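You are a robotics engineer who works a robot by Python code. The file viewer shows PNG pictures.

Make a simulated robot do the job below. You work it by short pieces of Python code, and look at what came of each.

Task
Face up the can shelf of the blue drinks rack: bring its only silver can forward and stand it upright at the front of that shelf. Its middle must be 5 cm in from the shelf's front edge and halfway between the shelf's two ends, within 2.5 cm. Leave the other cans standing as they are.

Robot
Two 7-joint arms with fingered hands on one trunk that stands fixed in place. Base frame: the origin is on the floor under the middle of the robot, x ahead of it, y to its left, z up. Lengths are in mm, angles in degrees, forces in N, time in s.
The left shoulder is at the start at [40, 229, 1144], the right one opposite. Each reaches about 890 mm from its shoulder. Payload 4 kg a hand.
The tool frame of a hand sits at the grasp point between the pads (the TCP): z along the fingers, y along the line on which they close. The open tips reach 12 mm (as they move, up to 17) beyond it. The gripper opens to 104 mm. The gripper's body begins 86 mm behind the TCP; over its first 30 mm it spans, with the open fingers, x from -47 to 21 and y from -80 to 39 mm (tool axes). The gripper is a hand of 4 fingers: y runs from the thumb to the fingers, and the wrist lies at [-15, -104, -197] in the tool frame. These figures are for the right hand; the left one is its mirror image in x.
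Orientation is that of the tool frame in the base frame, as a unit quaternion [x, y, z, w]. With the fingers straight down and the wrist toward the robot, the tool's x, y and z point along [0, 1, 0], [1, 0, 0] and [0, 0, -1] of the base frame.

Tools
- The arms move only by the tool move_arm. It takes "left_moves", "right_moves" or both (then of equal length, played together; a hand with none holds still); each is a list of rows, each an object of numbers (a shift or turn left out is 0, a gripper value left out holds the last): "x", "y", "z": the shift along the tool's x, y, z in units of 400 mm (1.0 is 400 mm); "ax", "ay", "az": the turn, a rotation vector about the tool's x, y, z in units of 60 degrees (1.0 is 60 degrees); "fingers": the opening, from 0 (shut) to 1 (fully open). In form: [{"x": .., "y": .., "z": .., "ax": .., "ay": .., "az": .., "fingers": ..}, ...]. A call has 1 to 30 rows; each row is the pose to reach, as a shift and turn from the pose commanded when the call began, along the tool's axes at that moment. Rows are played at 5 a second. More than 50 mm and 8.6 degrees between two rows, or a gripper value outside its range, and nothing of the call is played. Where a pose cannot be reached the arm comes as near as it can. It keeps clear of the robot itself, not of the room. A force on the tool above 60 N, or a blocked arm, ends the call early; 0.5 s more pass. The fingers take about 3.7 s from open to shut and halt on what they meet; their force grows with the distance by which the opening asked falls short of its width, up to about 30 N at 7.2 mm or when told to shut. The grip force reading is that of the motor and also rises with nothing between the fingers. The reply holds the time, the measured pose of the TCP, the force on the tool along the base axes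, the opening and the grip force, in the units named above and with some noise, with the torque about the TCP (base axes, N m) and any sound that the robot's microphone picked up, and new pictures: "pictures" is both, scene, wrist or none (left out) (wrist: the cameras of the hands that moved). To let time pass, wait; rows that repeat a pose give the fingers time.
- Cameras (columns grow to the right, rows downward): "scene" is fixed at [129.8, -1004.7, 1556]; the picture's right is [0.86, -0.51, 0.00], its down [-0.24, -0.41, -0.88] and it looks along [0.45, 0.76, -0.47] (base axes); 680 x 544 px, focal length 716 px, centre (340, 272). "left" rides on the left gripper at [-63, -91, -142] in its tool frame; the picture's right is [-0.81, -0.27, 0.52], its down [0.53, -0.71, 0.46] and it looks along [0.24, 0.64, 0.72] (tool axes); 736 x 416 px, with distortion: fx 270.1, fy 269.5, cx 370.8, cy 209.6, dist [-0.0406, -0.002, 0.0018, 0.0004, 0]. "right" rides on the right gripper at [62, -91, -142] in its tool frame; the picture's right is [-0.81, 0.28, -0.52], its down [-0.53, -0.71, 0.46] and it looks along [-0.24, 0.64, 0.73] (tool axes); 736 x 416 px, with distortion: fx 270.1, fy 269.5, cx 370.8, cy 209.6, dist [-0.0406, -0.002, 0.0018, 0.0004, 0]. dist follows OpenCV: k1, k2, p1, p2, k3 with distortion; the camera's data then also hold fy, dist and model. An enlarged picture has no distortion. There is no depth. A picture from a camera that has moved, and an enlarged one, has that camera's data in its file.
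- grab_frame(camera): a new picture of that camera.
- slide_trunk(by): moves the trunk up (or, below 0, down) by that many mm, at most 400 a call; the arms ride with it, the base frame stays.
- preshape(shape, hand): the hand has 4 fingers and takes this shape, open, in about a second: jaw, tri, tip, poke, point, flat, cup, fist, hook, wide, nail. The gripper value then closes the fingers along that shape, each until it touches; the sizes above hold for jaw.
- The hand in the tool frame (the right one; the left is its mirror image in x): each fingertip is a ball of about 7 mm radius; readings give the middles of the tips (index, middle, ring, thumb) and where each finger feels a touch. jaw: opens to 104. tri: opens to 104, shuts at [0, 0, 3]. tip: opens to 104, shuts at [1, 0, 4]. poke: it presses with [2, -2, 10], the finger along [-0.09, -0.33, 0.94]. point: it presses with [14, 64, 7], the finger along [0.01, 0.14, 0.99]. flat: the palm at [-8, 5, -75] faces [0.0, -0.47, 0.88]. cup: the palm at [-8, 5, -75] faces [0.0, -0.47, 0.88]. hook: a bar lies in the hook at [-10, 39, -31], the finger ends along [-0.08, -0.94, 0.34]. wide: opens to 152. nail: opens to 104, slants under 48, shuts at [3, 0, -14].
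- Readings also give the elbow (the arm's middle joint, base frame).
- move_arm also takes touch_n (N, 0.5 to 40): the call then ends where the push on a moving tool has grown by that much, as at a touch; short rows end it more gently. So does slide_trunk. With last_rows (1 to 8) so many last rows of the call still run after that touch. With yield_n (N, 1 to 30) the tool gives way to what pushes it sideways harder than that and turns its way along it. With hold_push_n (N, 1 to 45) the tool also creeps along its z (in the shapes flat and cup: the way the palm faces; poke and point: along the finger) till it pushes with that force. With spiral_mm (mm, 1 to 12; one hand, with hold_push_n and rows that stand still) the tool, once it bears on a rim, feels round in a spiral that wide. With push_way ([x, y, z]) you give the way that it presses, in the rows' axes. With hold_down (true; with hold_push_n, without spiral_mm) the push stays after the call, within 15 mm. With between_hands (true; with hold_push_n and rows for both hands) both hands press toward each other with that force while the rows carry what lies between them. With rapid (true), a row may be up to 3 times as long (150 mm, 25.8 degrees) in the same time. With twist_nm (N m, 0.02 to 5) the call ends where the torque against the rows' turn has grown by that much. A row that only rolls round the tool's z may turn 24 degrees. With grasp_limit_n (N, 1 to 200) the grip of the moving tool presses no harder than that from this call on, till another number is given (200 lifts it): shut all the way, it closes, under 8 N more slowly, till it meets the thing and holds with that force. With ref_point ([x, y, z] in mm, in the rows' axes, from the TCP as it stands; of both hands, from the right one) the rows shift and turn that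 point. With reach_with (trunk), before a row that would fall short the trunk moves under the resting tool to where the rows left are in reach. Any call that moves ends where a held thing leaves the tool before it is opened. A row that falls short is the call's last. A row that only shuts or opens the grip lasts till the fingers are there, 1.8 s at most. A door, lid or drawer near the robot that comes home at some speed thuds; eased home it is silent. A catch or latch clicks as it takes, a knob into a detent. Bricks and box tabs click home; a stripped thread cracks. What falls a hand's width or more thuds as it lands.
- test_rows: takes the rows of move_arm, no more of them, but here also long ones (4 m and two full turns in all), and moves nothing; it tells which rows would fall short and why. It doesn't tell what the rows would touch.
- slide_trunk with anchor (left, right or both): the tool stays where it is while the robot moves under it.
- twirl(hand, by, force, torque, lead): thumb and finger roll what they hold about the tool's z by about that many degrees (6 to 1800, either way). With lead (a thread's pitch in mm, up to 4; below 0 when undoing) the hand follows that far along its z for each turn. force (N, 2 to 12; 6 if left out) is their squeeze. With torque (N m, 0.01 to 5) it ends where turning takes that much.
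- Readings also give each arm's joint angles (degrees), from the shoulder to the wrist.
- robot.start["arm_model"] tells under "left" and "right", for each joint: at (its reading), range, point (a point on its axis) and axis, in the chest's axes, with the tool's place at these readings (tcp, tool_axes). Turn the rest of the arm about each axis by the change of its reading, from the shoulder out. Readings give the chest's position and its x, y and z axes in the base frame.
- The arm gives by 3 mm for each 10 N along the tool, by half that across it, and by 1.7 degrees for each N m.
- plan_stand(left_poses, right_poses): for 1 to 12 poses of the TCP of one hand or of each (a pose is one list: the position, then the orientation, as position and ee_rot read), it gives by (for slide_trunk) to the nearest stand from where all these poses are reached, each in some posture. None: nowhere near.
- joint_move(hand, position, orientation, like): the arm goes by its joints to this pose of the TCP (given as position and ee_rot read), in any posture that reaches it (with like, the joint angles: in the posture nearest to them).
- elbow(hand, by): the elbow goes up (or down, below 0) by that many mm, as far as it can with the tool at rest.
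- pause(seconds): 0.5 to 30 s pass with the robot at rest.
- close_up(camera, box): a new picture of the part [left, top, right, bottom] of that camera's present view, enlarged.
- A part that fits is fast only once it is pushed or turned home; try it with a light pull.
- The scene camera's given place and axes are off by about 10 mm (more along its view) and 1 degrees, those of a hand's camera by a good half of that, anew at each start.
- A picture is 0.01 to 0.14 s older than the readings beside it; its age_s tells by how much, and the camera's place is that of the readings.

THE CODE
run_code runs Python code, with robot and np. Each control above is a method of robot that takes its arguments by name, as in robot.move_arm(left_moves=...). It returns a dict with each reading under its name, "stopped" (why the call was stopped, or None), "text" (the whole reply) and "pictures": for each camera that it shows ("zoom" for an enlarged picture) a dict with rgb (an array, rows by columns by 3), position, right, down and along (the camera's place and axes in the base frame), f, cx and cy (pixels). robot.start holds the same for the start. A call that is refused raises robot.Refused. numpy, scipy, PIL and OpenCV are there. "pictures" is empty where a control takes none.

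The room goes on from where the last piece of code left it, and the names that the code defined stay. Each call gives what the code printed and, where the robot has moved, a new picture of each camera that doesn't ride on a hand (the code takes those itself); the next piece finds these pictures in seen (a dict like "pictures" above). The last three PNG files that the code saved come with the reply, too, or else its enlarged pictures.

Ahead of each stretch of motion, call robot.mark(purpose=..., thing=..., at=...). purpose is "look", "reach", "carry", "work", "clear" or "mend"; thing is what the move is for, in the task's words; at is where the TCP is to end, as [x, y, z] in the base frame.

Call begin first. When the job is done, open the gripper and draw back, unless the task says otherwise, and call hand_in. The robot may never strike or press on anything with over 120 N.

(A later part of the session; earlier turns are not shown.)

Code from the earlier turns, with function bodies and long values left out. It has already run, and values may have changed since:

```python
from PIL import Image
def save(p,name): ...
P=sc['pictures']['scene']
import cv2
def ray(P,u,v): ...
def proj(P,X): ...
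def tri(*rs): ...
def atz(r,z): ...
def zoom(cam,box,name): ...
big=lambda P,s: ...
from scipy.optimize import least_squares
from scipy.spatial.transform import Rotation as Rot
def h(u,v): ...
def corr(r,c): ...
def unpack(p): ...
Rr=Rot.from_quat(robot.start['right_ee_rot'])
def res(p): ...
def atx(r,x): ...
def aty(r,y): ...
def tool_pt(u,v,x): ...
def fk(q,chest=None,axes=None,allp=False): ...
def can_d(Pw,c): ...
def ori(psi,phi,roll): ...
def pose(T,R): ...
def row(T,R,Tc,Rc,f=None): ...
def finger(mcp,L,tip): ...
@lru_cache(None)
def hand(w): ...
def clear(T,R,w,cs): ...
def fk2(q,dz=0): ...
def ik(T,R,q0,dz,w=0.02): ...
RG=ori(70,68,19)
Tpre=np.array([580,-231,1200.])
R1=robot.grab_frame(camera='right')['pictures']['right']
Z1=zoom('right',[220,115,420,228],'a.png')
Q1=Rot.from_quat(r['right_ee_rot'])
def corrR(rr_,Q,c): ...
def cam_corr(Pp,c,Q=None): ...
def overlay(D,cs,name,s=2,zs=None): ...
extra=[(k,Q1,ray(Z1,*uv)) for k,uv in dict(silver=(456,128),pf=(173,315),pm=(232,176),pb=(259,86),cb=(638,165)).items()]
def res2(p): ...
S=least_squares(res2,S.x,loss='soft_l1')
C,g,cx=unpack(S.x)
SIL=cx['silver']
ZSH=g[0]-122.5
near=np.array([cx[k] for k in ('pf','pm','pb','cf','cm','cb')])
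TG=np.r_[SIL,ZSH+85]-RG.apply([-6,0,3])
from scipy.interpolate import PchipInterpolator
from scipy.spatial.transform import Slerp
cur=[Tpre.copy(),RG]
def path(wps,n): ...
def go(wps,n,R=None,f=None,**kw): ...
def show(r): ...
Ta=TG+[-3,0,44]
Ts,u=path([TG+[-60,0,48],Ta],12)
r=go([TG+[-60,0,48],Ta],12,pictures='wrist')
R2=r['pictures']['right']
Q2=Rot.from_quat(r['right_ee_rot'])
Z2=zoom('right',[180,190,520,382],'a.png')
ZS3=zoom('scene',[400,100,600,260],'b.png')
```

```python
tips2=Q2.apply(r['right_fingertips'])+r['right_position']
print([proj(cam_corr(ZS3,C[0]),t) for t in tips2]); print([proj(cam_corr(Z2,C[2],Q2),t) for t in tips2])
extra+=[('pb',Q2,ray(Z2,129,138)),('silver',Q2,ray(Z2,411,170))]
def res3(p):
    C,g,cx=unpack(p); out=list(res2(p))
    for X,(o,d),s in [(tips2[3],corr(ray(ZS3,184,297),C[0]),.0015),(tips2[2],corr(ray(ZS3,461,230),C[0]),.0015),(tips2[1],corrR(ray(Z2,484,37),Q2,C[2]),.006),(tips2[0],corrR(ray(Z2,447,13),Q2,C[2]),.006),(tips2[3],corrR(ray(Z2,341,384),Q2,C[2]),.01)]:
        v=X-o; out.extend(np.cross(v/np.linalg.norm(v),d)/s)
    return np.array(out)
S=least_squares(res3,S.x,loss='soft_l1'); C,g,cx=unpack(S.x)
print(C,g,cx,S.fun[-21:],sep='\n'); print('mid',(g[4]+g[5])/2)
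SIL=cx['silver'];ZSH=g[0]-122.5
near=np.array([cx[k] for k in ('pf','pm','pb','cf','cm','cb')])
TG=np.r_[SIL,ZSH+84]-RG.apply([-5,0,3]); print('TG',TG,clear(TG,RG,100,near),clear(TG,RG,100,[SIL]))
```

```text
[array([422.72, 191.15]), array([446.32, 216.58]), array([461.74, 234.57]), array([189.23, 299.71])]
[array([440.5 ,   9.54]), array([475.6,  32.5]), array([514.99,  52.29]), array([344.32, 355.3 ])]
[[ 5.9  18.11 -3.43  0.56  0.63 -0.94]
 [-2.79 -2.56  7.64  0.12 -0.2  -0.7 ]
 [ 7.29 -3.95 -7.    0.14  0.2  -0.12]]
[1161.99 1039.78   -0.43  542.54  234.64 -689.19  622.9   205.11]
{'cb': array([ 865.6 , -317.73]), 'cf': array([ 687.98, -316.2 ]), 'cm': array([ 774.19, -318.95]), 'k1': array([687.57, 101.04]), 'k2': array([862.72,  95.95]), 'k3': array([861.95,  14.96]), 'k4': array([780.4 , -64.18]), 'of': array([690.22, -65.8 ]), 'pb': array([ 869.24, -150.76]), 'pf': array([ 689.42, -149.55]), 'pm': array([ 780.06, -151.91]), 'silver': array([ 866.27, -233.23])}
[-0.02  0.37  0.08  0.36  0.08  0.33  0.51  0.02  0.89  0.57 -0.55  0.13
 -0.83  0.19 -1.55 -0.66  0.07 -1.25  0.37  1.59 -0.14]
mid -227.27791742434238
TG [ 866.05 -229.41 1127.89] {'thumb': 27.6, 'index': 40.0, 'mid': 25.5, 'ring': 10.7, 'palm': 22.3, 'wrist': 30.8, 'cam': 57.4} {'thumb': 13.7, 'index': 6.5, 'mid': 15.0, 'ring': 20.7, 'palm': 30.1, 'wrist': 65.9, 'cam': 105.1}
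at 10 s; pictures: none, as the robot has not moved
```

```python
robot.mark(purpose='reach',thing='silver can',at=TG.round().tolist())
r=go([TG],5,f=0.94)
if not r['stopped'] and np.linalg.norm(r['right_force'])<3:
    r=robot.move_arm(right_moves=[{'fingers':0.0}],grasp_limit_n=15,pictures='wrist'); print(r['text'])
    R3=r['pictures']['right'];Q3=Rot.from_quat(r['right_ee_rot'])
    overlay(cam_corr(R3,C[2],Q3),[cx[k] for k in ('silver','pb','cb','pm')],'r.png')
ZS4=zoom('scene',[400,100,600,260],'b.png')
```

```text
{'stopped': None, 'time': 11.2, 'right_position': [864.3, -230.5, 1128.0], 'right_ee_rot': [0.775, 0.581, 0.246, 0.023], 'right_force': [0.2, 0.3, 0.2], 'right_wrist_torque': [0.03, 0.0, 0.0], 'right_opening': 96.4, 'right_grasp_force': 0.1, 'right_shape': 'jaw', 'right_fingertips': [[5.0, 55.7, 4.1], [-10.3, 55.7, 3.0], [-27.3, 56.2, -0.7], [-0.5, -57.0, 2.2]], 'right_joint angles': [78.1, 21.6, -57.6, 45.9, -140.3, 44.5, -130.2], 'right_elbow': [366.0, -334.3, 1223.1], "right joints allow a turn about the tool's z of": [30.0, -10.0], 'chest position': [18.4, 0.3, 1274.6]}
time: 13.1
left_position: [452.3, 36.9, 1314.3]
left_ee_rot: [0.706, 0.708, 0.001, -0.001]
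left_force: [0.3, -0.6, -0.4]
left_mean force: [0.09, 0.04, 0.14]
left_wrist_torque: [0.0, -0.01, 0.02]
left_opening: 103.7
left_grasp_force: 0.2
left_shape: jaw
left_fingertips: [[-5.5, 58.1, 2.7], [11.5, 58.9, 4.0], [28.3, 59.8, -0.2], [0.7, -59.4, 1.8]]
left_joint angles: [109.4, 24.3, -66.6, 113.4, 80.0, -110.7, 83.9]
left_elbow: [340.7, 343.1, 1397.0]
right_position: [864.4, -230.0, 1129.3]
right_ee_rot: [0.776, 0.581, 0.245, 0.022]
right_force: [-0.5, 0.4, 0.5]
right_mean force: [0.33, -0.21, 0.25]
right_wrist_torque: [0.03, 0.14, 0.06]
right_opening: 61.8
right_grasp_force: 14.9
right_shape: jaw
right_fingertips: [[6.2, 42.8, 4.1], [-11.2, 40.3, 4.3], [-27.1, 37.0, -0.6], [-0.1, -37.8, 2.9]]
right_touch: [[6.0, 39.9, -5.3], [-8.8, 34.8, 3.5], -, [-0.3, -32.2, 3.3]]
right_joint angles: [78.2, 21.5, -57.5, 45.8, -140.1, 44.7, -130.4]
right_elbow: [364.8, -329.5, 1224.6]
right joints allow a turn about the tool's z of: [30.0, -10.0]
trunk travel left (down, up): [-479.0, 28.0]
chest position: [18.0, 0.3, 1274.6]
chest axes: [[0.9999, 0.0, -0.0136], [0.0, 1.0, 0.0], [0.0136, 0.0, 0.9999]]
b.png (544, 680, 3) {'position': array([  129.8, -1004.7,  1556. ]), 'right': array([ 0.86, -0.51,  0.  ]), 'down': array([-0.24, -0.41, -0.88]), 'along': array([ 0.45,  0.76, -0.47]), 'f': 2433.1, 'cx': -204.0, 'cy': 584.8, 'age_s': 0.093}
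at 13 s; pictures: scene, r.png, b.png
```

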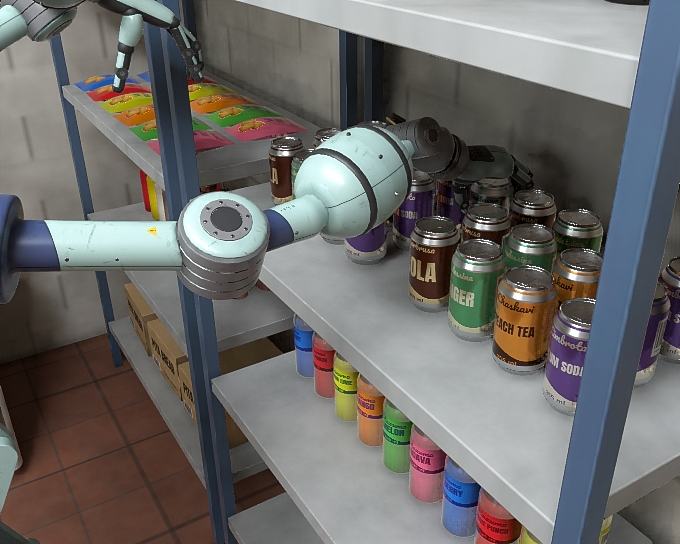

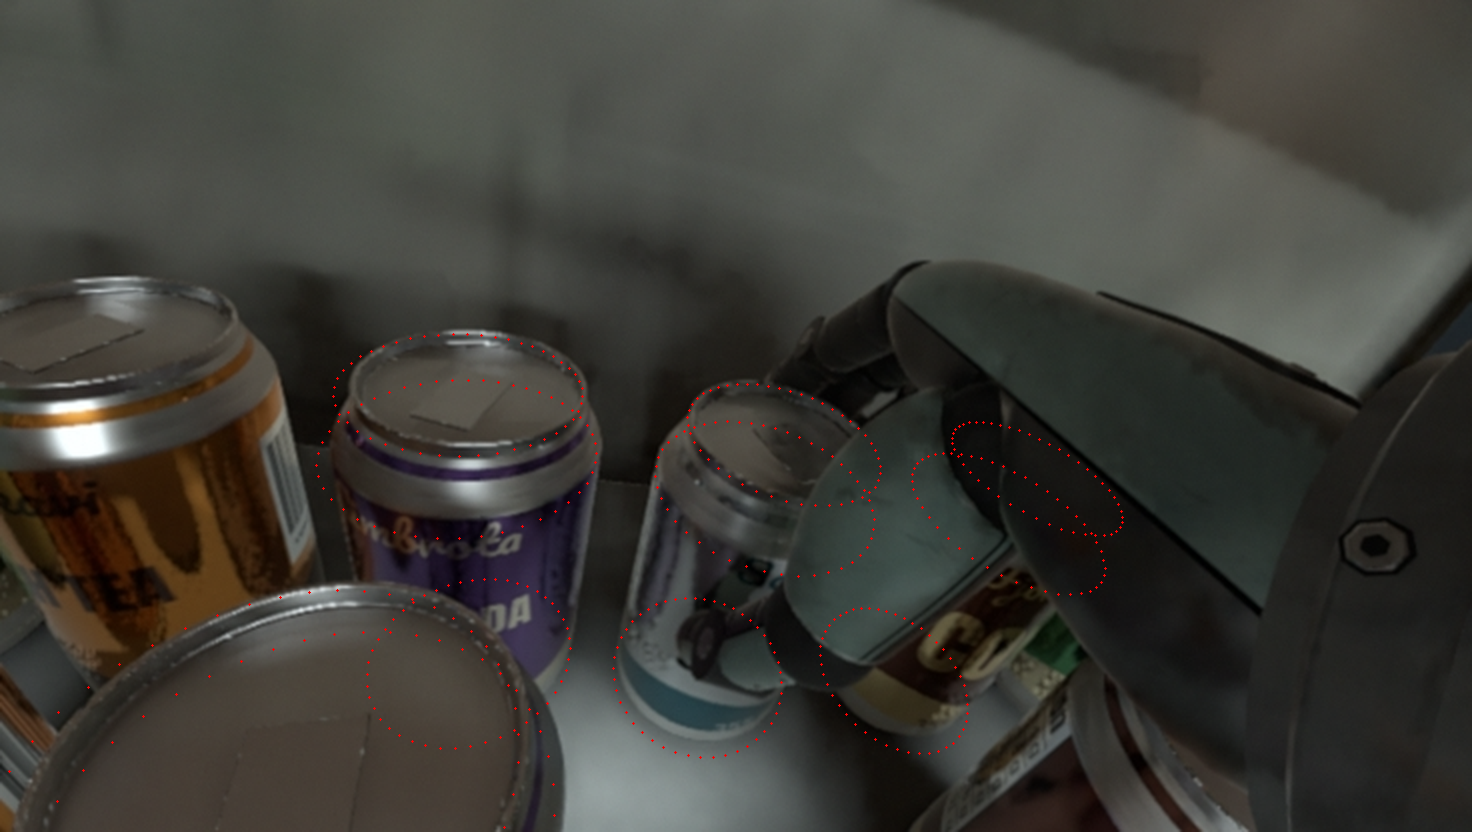

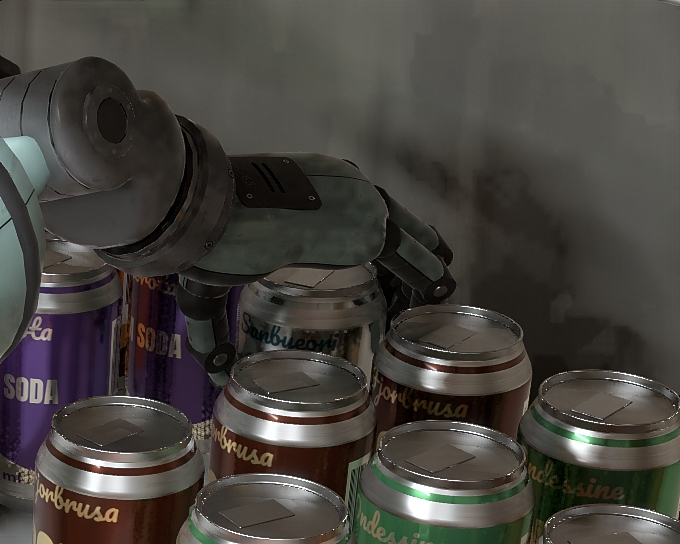

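```python
Z3=zoom('right',[230,170,530,390],'c.png')
Tg_meas=np.array(r['right_position']); off=Tg_meas[:2]-SIL
GOAL=np.array([g[3]+50-1,-228.0]); TP=np.r_[GOAL+off,Tg_meas[2]]
print(TP)
robot.mark(purpose='carry',thing='silver can',at=TP.round().tolist())
r=go([TG+[-1,0,25],TG+[-10,-1,42]],6,pictures='wrist'); print(r['text'])
Z4=zoom('right',[230,170,530,390],'a.png')
ZS5=zoom('scene',[400,100,600,260],'b.png')
```

```text
c.png (416, 736, 3) {'position': array([ 739.9, -179.8, 1245.7]), 'right': array([-0.13, -0.96,  0.26]), 'down': array([-0.56, -0.14, -0.82]), 'along': array([ 0.82, -0.25, -0.52]), 'f': 495.1, 'cx': 350.3, 'cy': 74.1, 'age_s': 0.085}
[ 589.67 -224.77 1129.3 ]
{'stopped': None, 'time': 14.8, 'right_position': [856.4, -232.2, 1168.5], 'right_ee_rot': [0.775, 0.581, 0.246, 0.023], 'right_force': [0.6, -0.4, -3.7], 'right_wrist_torque': [0.02, -0.01, 0.0], 'right_opening': 61.6, 'right_grasp_force': 14.8, 'right_shape': 'jaw', 'right_fingertips': [[6.1, 41.3, 3.9], [-11.8, 40.4, 3.6], [-27.6, 36.0, 0.2], [-0.8, -37.0, 2.9]], 'right_touch': [[5.9, 38.9, -4.4], [-9.5, 34.4, 3.0], None, [-1.7, -32.1, 3.9]], 'right_joint angles': [79.5, 23.2, -54.2, 51.0, -141.0, 50.8, -130.8], 'right_elbow': [363.9, -342.6, 1231.5], "right joints allow a turn about the tool's z of": [30.0, -20.0], 'chest position': [17.4, -0.0, 1275.4]}
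time: 14.8
left_position: [453.6, 37.0, 1313.1]
left_ee_rot: [0.706, 0.708, 0.001, -0.001]
left_force: [-0.4, 0.5, 0.7]
left_wrist_torque: [0.02, 0.03, -0.01]
left_opening: 103.7
left_grasp_force: 0.1
left_shape: jaw
left_fingertips: [[-5.5, 58.1, 2.7], [11.5, 58.9, 4.0], [28.3, 59.8, -0.2], [0.7, -59.4, 1.8]]
left_joint angles: [109.3, 24.3, -66.6, 113.5, 80.0, -110.7, 83.9]
left_elbow: [340.7, 343.1, 1397.0]
right_position: [856.4, -232.2, 1168.5]
right_ee_rot: [0.775, 0.581, 0.246, 0.023]
right_force: [0.6, -0.4, -3.7]
right_wrist_torque: [0.02, -0.01, 0.0]
right_opening: 61.6
right_grasp_force: 14.8
right_shape: jaw
right_fingertips: [[6.1, 41.3, 3.9], [-11.8, 40.4, 3.6], [-27.6, 36.0, 0.2], [-0.8, -37.0, 2.9]]
right_touch: [[5.9, 38.9, -4.4], [-9.5, 34.4, 3.0], -, [-1.7, -32.1, 3.9]]
right_joint angles: [79.5, 23.2, -54.2, 51.0, -141.0, 50.8, -130.8]
right_elbow: [363.9, -342.6, 1231.5]
right joints allow a turn about the tool's z of: [30.0, -20.0]
trunk travel left (down, up): [-479.0, 28.0]
chest position: [17.4, -0.0, 1275.4]
chest axes: [[0.9999, 0.0, -0.0143], [0.0, 1.0, 0.0001], [0.0143, -0.0001, 0.9999]]
a.png (416, 736, 3) {'position': array([ 729.5, -181.3, 1286.2]), 'right': array([-0.13, -0.96,  0.25]), 'down': array([-0.56, -0.14, -0.82]), 'along': array([ 0.82, -0.25, -0.52]), 'f': 495.1, 'cx': 350.3, 'cy': 74.1, 'age_s': 0.093}
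b.png (544, 680, 3) {'position': array([  129.8, -1004.7,  1556. ]), 'right': array([ 0.86, -0.51,  0.  ]), 'down': array([-0.24, -0.41, -0.88]), 'along': array([ 0.45,  0.76, -0.47]), 'f': 2433.1, 'cx': -204.0, 'cy': 584.8, 'age_s': 0.102}
at 15 s; pictures: scene, c.png, a.png, b.png
```

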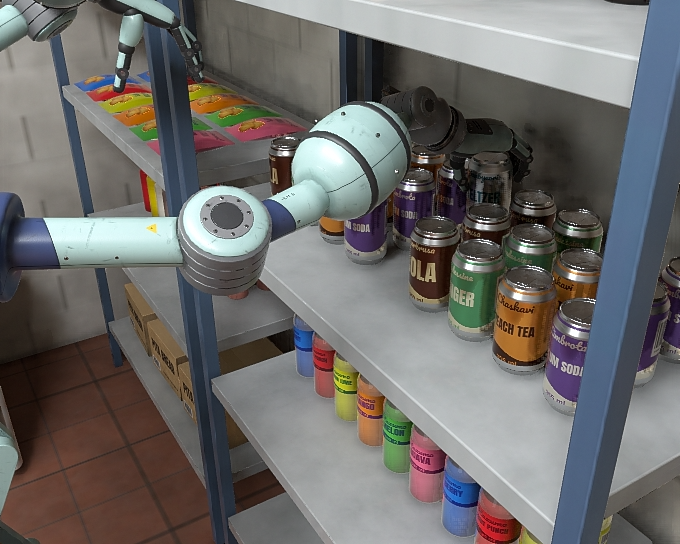

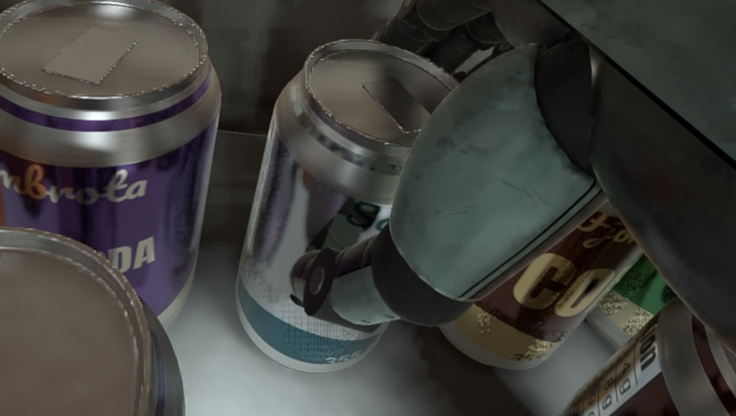

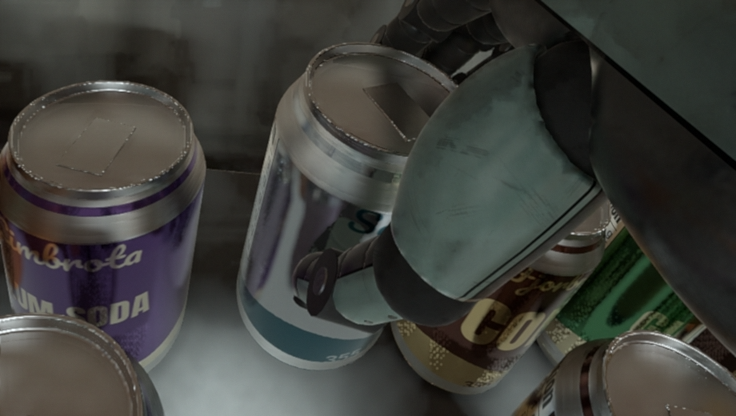

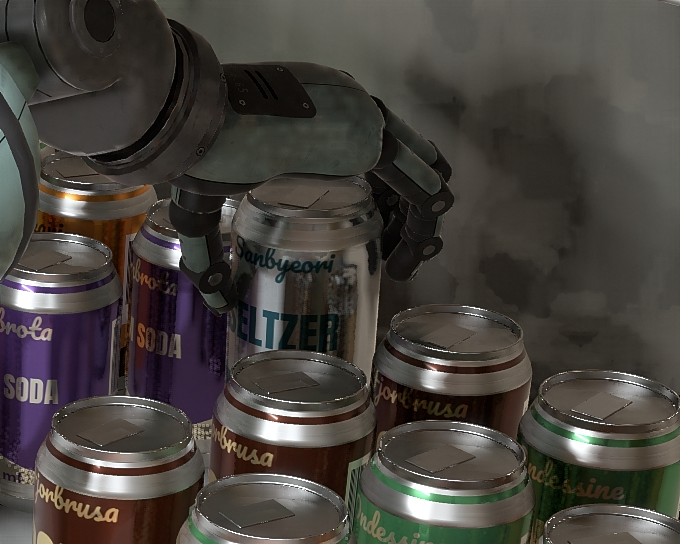

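```python
TP=np.array([590.5,-224.5,1129.])
wps=[[780,-231,1170],[690,-229.5,1170],[630,-227,1166],[595,-224.8,1150],TP+[0,0,9]]
Ts,u=path(wps,16); print([min(clear(T,RG,66,near).values()) for T in Ts], clear(TP,RG,104,near))
print(robot.test_rows(right_moves=[row(T,RG,*cur) for T in Ts])['text'])
robot.mark(purpose='carry',thing='silver can',at=TP.round().tolist())
r=go(wps,16,pictures='wrist')
R5=r['pictures']['right'];Q5=Rot.from_quat(r['right_ee_rot']);big(R5,2).save('r.png')
Z5=zoom('right',[230,170,530,390],'a.png')
ZS6=zoom('scene',[240,180,440,340],'b.png')
```

```text
[19.7, 17.5, 16.7, 20.6, 29.8, 22.8, 17.8, 23.7, 26.3, 17.5, 18.5, 25.5, 34.2, 40.0, 39.6, 39.3] {'thumb': 118.9, 'index': 49.8, 'mid': 35.8, 'ring': 27.6, 'palm': 88.9, 'wrist': 160.5, 'cam': 188.4}
every row is in reach
right fingertips at the last pose, as now bent (base frame): [[630.0, -231.0, 1150.0], [625.0, -248.0, 1143.0], [617.0, -261.0, 1140.0], [559.0, -213.0, 1123.0]]
{'stopped': None, 'time': 18.3, 'right_position': [590.6, -225.9, 1136.5], 'right_ee_rot': [0.775, 0.581, 0.247, 0.022], 'right_force': [0.2, -0.3, -3.5], 'right_wrist_torque': [0.04, 0.01, -0.03], 'right_opening': 61.4, 'right_grasp_force': 15.5, 'right_shape': 'jaw', 'right_fingertips': [[6.1, 41.3, 3.9], [-11.6, 39.5, 3.3], [-27.6, 36.0, 0.2], [0.4, -36.9, 3.2]], 'right_touch': [[5.0, 39.3, -3.6], [-8.4, 34.7, 2.9], None, [0.2, -32.8, 3.8]], 'right_joint angles': [58.0, 56.8, -51.2, 125.4, -149.3, 76.2, -97.0], 'right_elbow': [226.8, -502.7, 1180.2], "right joints allow a turn about the tool's z of": [300.0, -50.0], 'chest position': [17.2, 0.4, 1274.1]}
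a.png (416, 736, 3) {'position': array([ 464.6, -176.1, 1254.1]), 'right': array([-0.13, -0.96,  0.26]), 'down': array([-0.56, -0.14, -0.82]), 'along': array([ 0.82, -0.25, -0.52]), 'f': 495.1, 'cx': 350.3, 'cy': 74.1, 'age_s': 0.094}
b.png (544, 680, 3) {'position': array([  129.8, -1004.7,  1556. ]), 'right': array([ 0.86, -0.51,  0.  ]), 'down': array([-0.24, -0.41, -0.88]), 'along': array([ 0.45,  0.76, -0.47]), 'f': 2433.1, 'cx': 340.0, 'cy': 312.8, 'age_s': 0.103}
at 18 s; pictures: scene, r.png, a.png, b.png
```

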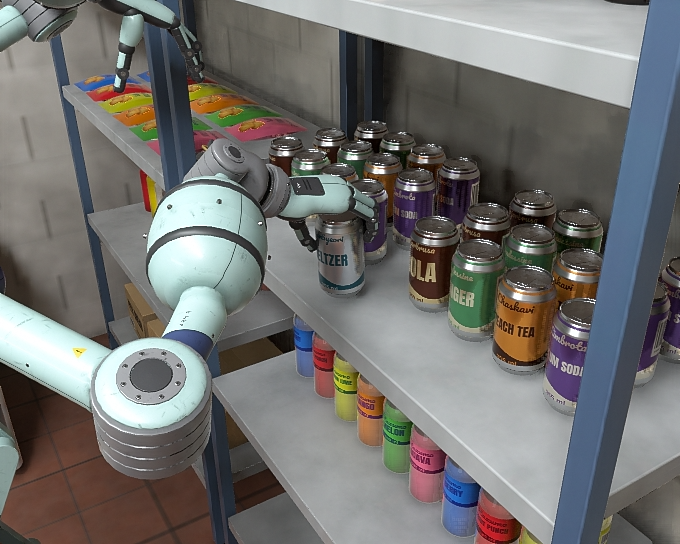

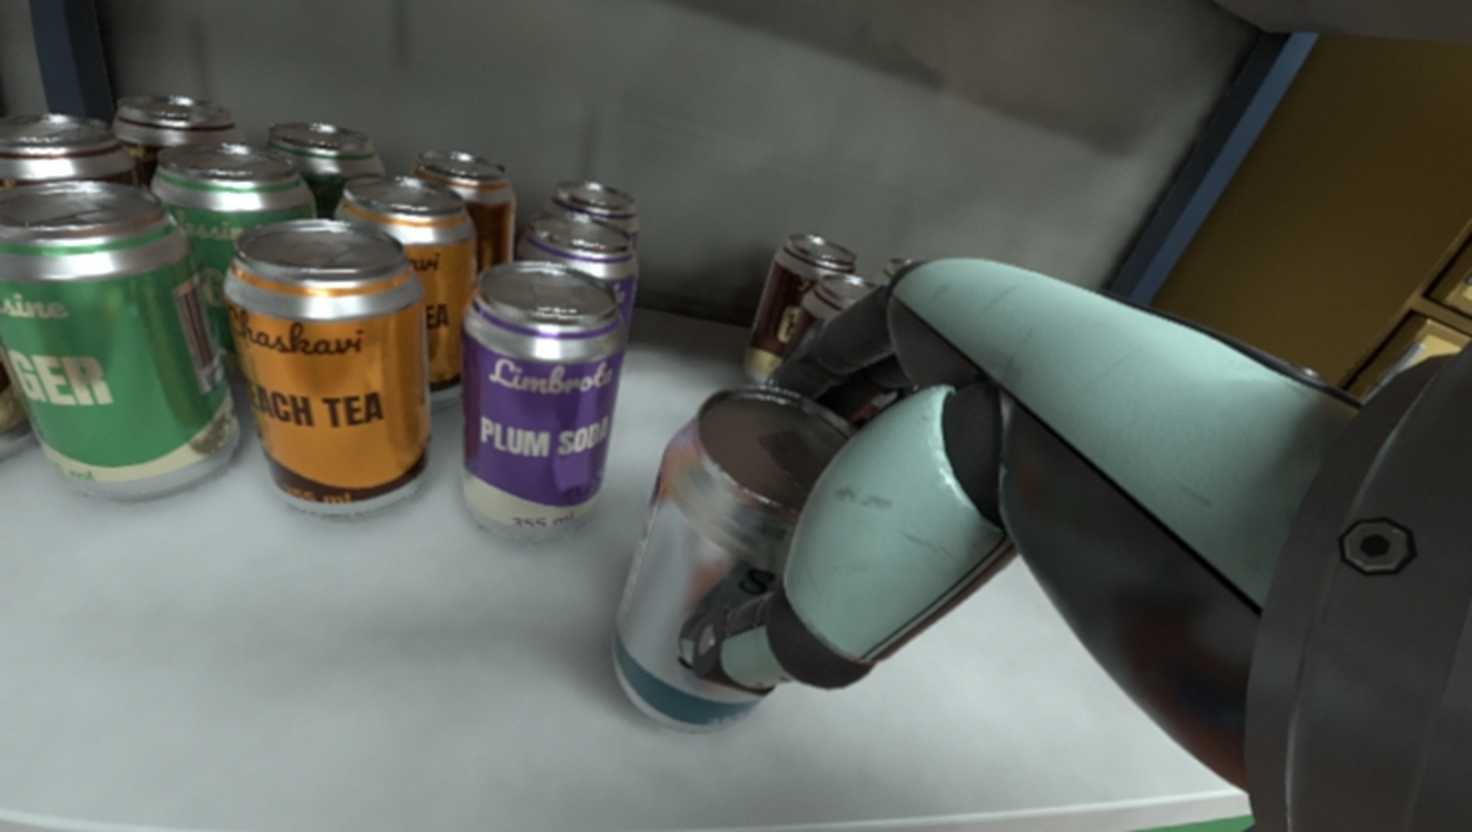

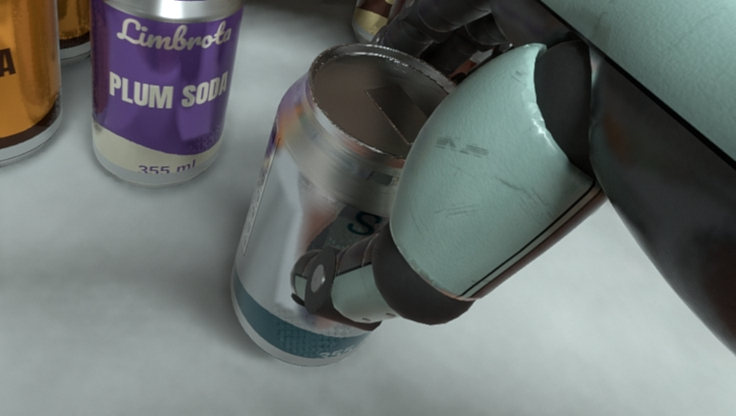

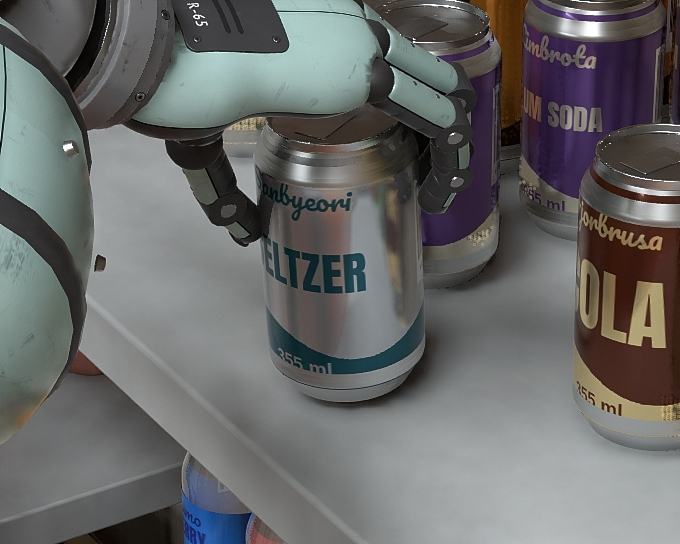

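```python
DS=cam_corr(ZS6,C[0]);DW=cam_corr(Z5,C[2],Q5)
sil=[(DS,256,170),(DS,269,345),(DS,421,225),(DS,426,335),(DW,273,125),(DW,233,268)]
rim=[(DW,308,80),(DW,355,44),(DW,400,52),(DW,445,76),(DW,345,134),(DW,400,156),(DS,300,141),(DS,335,145),(DS,380,135)]
def fc(p):
    B=p[:3];a=np.r_[p[3:5],1];a/=np.linalg.norm(a);out=[]
    for D,u,v in sil:
        o,d=ray(D,u,v);n=np.cross(a,d);out.append(abs((B-o)@n)/np.linalg.norm(n)-33)
    Tt=B+122.5*a
    for D,u,v in rim:
        o,d=ray(D,u,v);X=o+d*((Tt-o)@a)/(d@a);out.append(.5*(np.linalg.norm(X-Tt)-27))
    return out
s=least_squares(fc,[595,-228,1046,0,0]);print(s.x,np.degrees(s.x[3:]),np.round(s.fun,1))
print('front',[atz(corrR(ray(R5,*h(*uv)),Q5,C[2]),ZSH) for uv in [(20,815),(1000,817),(1240,795)]],[atz(ray(DS,*uv),ZSH) for uv in [(92,300),(362,540)]])
```

```text
[ 597.84 -228.53 1046.87   -0.05   -0.01] [-2.69 -0.79] [-0.5 -0.6 -0.5 -0.  -0.9  0.6 -0.6 -0.7 -0.8 -0.4  0.1  0.2 -0.9 -0.4
 -0.5]
front [array([ 544.  ,  -32.28, 1039.49]), array([ 541.09, -350.58, 1039.49]), array([ 539.29, -489.5 , 1039.49])] [array([ 545.26,  -91.95, 1039.49]), array([ 543.72, -325.2 , 1039.49])]
at 18 s; pictures: none, as the robot has not moved
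```

```python
B=s.x[:3];a=np.r_[s.x[3:5],1];a/=np.linalg.norm(a)
E=Rot.from_rotvec(np.cross(a,[0,0,1])); RP=E*cur[1]
Tl=np.array([593,-228,ZSH])+E.apply(cur[0]-B); print(Tl)
Rs=Slerp([0,1],Rot.concatenate([cur[1],RP]))
rows=[row(cur[0]+(Tl+[0,0,3.5]-cur[0])*t,Rs(t),*cur) for t in (.35,.75,1)]+[row(Tl+[0,0,d],RP,*cur) for d in (1.5,0,-1.5,-3)]
robot.mark(purpose='carry',thing='silver can',at=Tl.round().tolist())
r=robot.move_arm(right_moves=rows,touch_n=3,pictures='wrist');show(r)
ZS7=zoom('scene',[240,180,440,340],'b.png')
```

```text
[ 589.94 -222.71 1130.8 ]
{'stopped': "stopped in row 7 (right hand): the force on the tool changed by as much as was asked; the commanded pose now lies on the row's line, as far along as the tool got", 'time': 20.4, 'right_position': [590.2, -223.1, 1128.9], 'right_ee_rot': [0.78, 0.584, 0.225, 0.017], 'right_force': [0.4, -0.2, -1.8], 'right_wrist_torque': [-0.01, 0.0, 0.01], 'right_opening': 61.0, 'right_grasp_force': 14.6, 'right_shape': 'jaw', 'right_fingertips': [[6.1, 41.3, 3.9], [-11.6, 39.5, 3.3], [-27.6, 36.0, 0.2], [0.3, -35.8, 2.7]], 'right_touch': [[4.4, 39.1, -3.9], [-9.5, 34.8, 4.7], None, [0.3, -31.7, 3.7]], 'right_joint angles': [58.9, 55.7, -51.9, 124.4, -147.7, 77.9, -98.2], 'right_elbow': [231.2, -499.4, 1180.0], "right joints allow a turn about the tool's z of": [290.0, -50.0], 'chest position': [17.2, 0.6, 1274.1]}
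b.png (544, 680, 3) {'position': array([  129.8, -1004.7,  1556. ]), 'right': array([ 0.86, -0.51,  0.  ]), 'down': array([-0.24, -0.41, -0.88]), 'along': array([ 0.45,  0.76, -0.47]), 'f': 2433.1, 'cx': 340.0, 'cy': 312.8, 'age_s': 0.1}
at 20 s; pictures: scene, b.png
```

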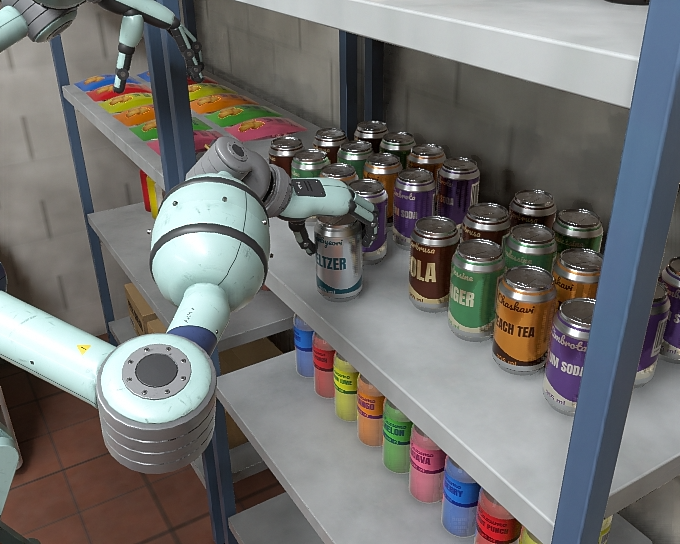

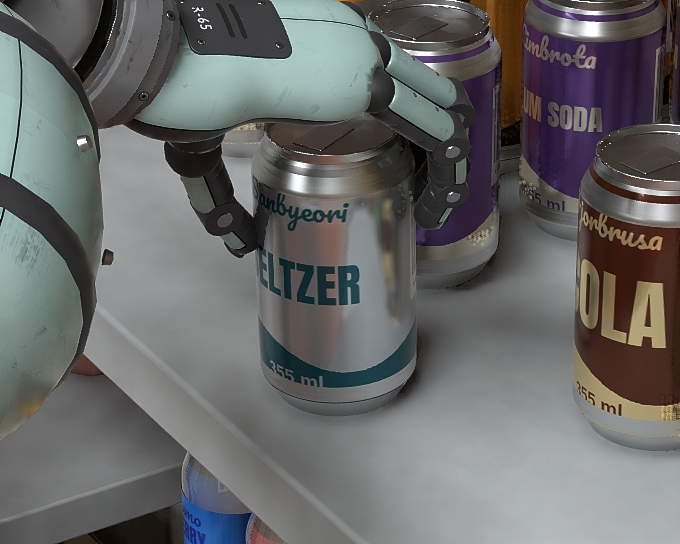

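```python
cur[0]=np.array(r['right_position']);cur[1]=RP
END=[440,-240,1215]
robot.mark(purpose='clear',thing='silver can',at=END)
r=robot.move_arm(right_moves=[{'fingers':1.0}]);show(r)
wps=[cur[0]+[1,0,30],cur[0]+[-8,-1,58],cur[0]+[-50,-5,76],END]
Ts,u=path(wps,12); cl=[min(clear(T,RP,104,np.r_[near,[[593,-228]]]).values()) for T in Ts];print(cl)
if r['right_opening']>98 and not any(r.get('right_touch') or []) and min(cl)>4:
    r=go(wps,12,pictures='wrist')
    R6=r['pictures']['right'];Q6=Rot.from_quat(r['right_ee_rot'])
    overlay(cam_corr(R6,C[2],Q6),[[593,-228]],'r.png')
ZS8=zoom('scene',[240,180,440,340],'b.png'); overlay(cam_corr(ZS8,C[0]),[[593,-228]],'b.png')
```

```text
{'stopped': None, 'time': 23.4, 'right_position': [590.5, -222.8, 1129.6], 'right_ee_rot': [0.779, 0.584, 0.226, 0.016], 'right_force': [-0.9, -0.3, 0.0], 'right_mean force': [0.39, 0.03, -0.23], 'right_wrist_torque': [0.01, 0.01, 0.0], 'right_opening': 98.9, 'right_grasp_force': 0.0, 'right_shape': 'jaw', 'right_fingertips': [[5.8, 56.6, 2.7], [-10.8, 58.7, 3.9], [-27.5, 59.7, 0.1], [0.4, -59.4, 0.9]], 'right_joint angles': [58.9, 55.6, -52.0, 124.3, -147.8, 77.9, -98.2], 'right_elbow': [232.5, -500.7, 1178.7], "right joints allow a turn about the tool's z of": [290.0, -50.0], 'chest position': [16.8, 0.7, 1274.1]}
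[7.8, 15.1, 17.7, 29.0, 38.2, 45.3, 50.4, 59.5, 71.7, 82.6, 90.5, 93.6]
{'stopped': None, 'time': 26.0, 'right_position': [462.5, -241.4, 1214.2], 'right_ee_rot': [0.782, 0.581, 0.226, 0.016], 'right_force': [-0.2, 0.4, -0.4], 'right_wrist_torque': [-0.03, -0.02, 0.02], 'right_opening': 98.9, 'right_grasp_force': 0.1, 'right_shape': 'jaw', 'right_fingertips': [[5.8, 56.6, 2.7], [-10.8, 58.7, 3.9], [-27.5, 59.7, 0.1], [0.4, -59.4, 0.9]], 'right_joint angles': [65.9, 69.0, -41.1, 146.2, -128.1, 91.2, -91.2], 'right_elbow': [178.2, -542.4, 1234.7], 'right hand out of reach, approached as far as the arm can': 'row 10 (row 10: joint 4 at its end (1 is at the shoulder); short by 3.0 mm and 0.0 degrees)', "right joints allow a turn about the tool's z of": [290.0, -50.0], 'chest position': [17.1, 0.7, 1274.1]}
b.png (544, 680, 3) {'position': array([  129.8, -1004.7,  1556. ]), 'right': array([ 0.86, -0.51,  0.  ]), 'down': array([-0.24, -0.41, -0.88]), 'along': array([ 0.45,  0.76, -0.47]), 'f': 2433.1, 'cx': 340.0, 'cy': 312.8, 'age_s': 0.108}
at 26 s; pictures: scene, r.png, b.png
```

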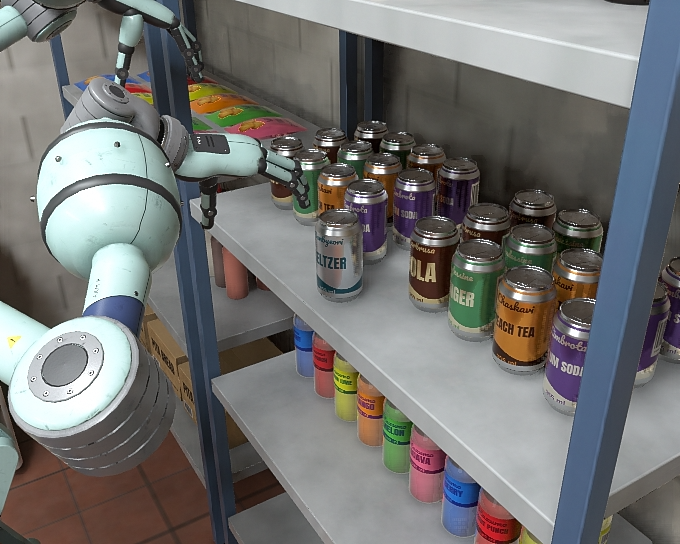

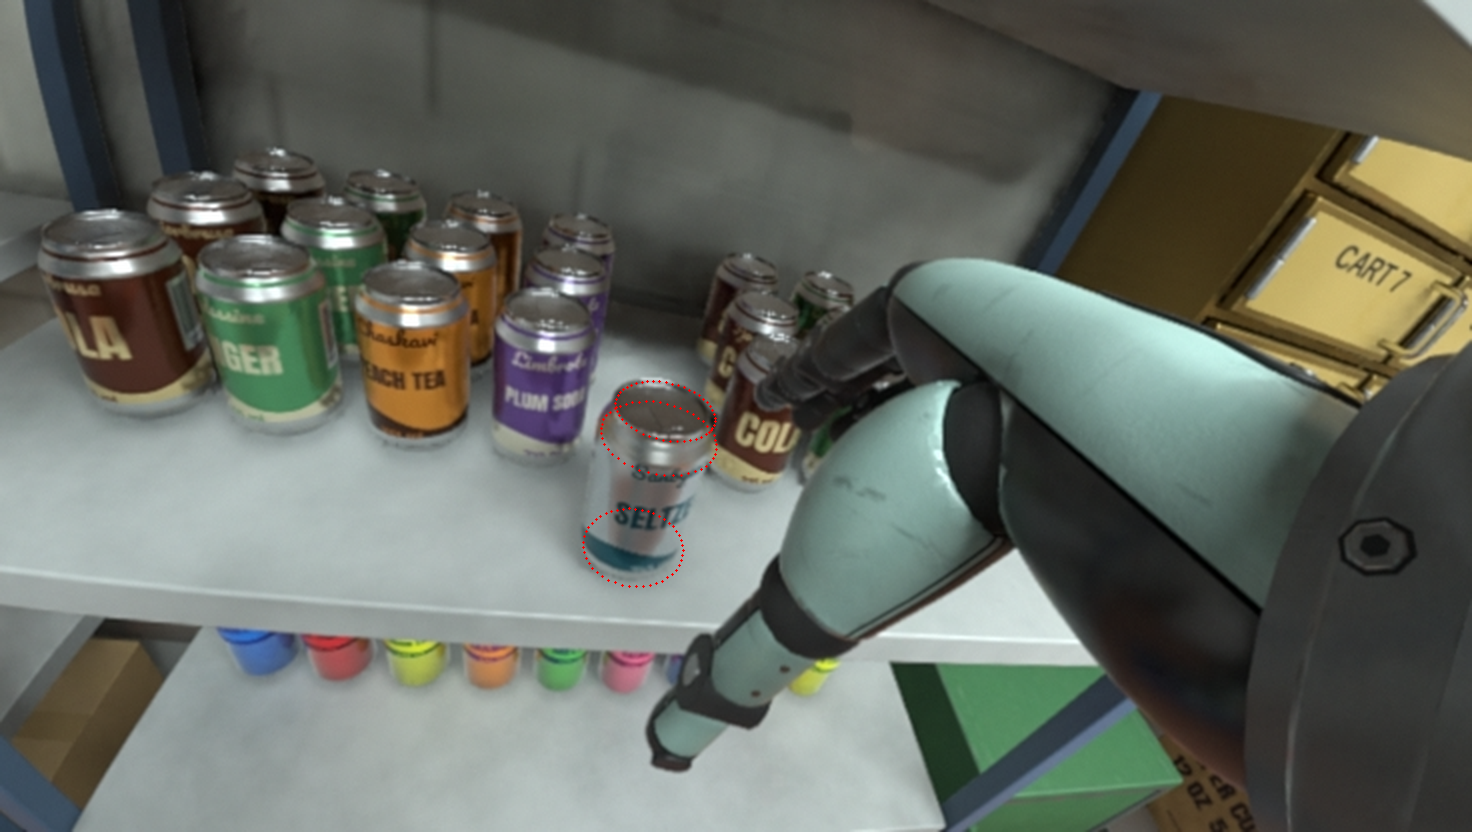

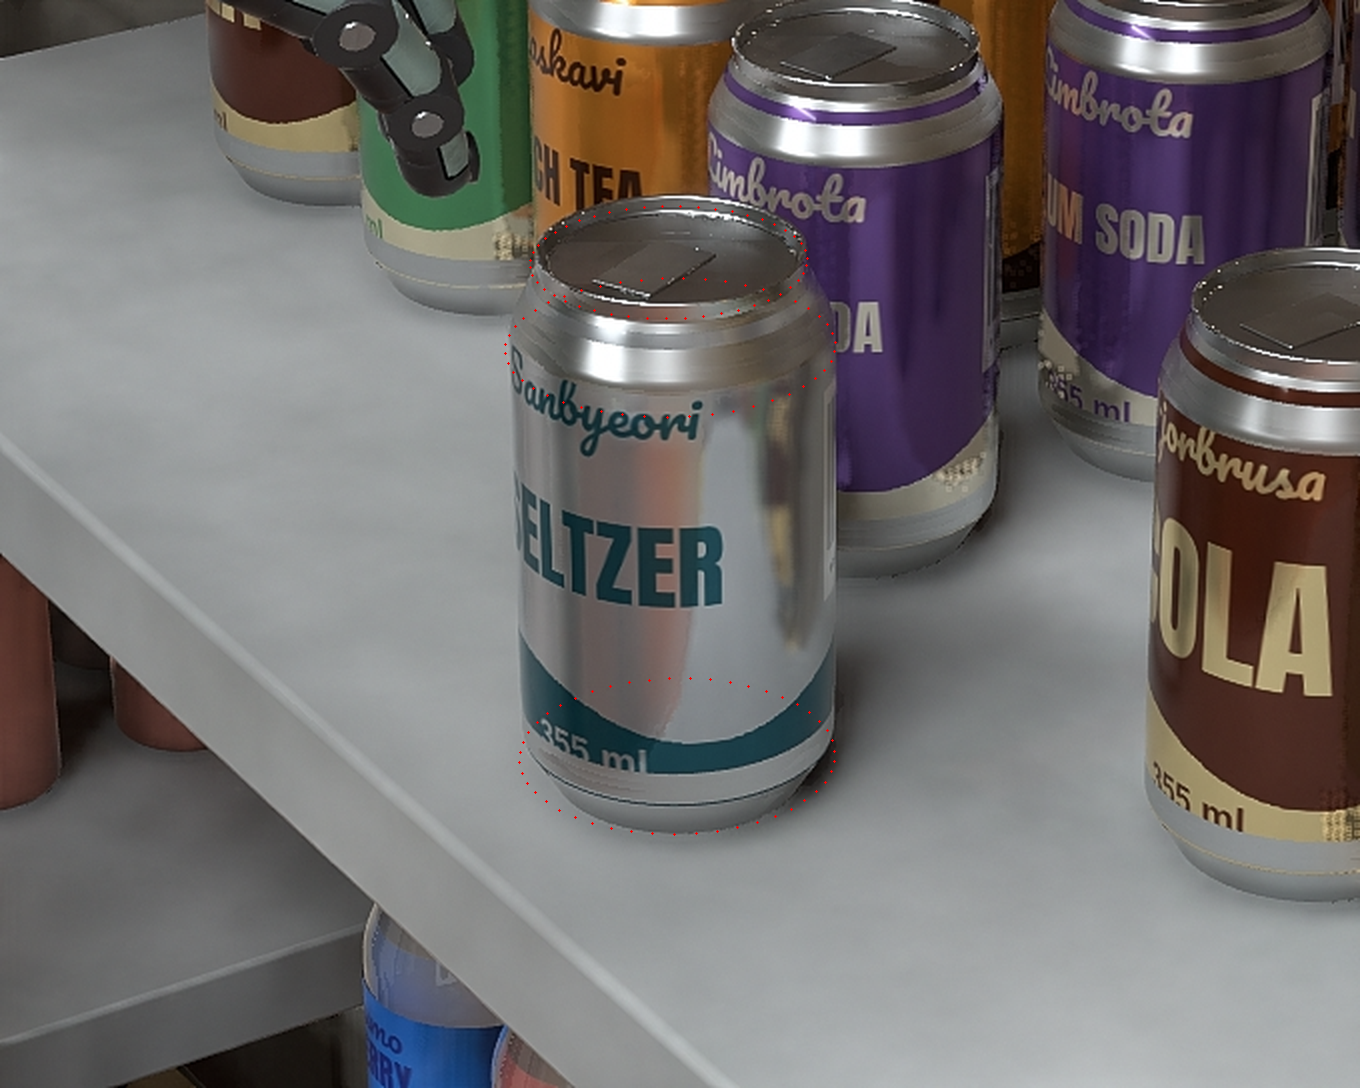

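```python
D6=cam_corr(R6,C[2],Q6);D8=cam_corr(ZS8,C[0])
X,e=tri(ray(D6,*h(664,410)),ray(D8,*h(672,250)));print('can top',X,e)
print('left end',[atz(ray(D6,*h(*uv)),ZSH) for uv in [(2,352),(70,320)]])
print('front',[atz(ray(D6,*h(*uv)),ZSH) for uv in [(300,597),(620,620),(1000,638)]])
print('lower shelf ends',[atz(ray(D6,*h(*uv)),g[6]) for uv in [(215,632),(82,828),(890,665),(941,825)]])
print('in from edge',X[0]-g[3],'off middle',X[1]-(g[4]+g[5])/2)
d=np.abs(seen['scene']['rgb'].astype(int)-P['rgb']).astype(np.uint8);Image.fromarray(np.clip(d.astype(int)*2,0,255).astype(np.uint8)).save('d.png')
```

```text
can top [ 593.82 -226.82 1162.34] [1.3374131791837744, 1.3374131791836759]
left end [array([ 718.38,  232.56, 1039.49]), array([ 770.46,  223.59, 1039.49])]
front [array([ 544.13,  -51.89, 1039.49]), array([ 542.6 , -222.76, 1039.49]), array([ 541.45, -498.34, 1039.49])]
lower shelf ends [array([764.98, 216.66, 622.9 ]), array([552.41, 226.41, 622.9 ]), array([ 760.52, -689.75,  622.9 ]), array([ 541.89, -681.92,  622.9 ])]
in from edge 51.27904428636782 off middle 0.45907226790239974
at 26 s; pictures: d.png
```

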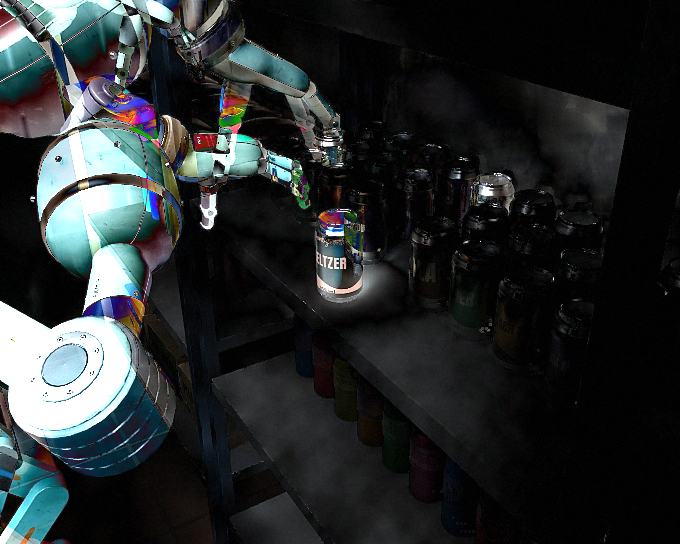

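Request:
hand_in()

```text
Handed in.
```

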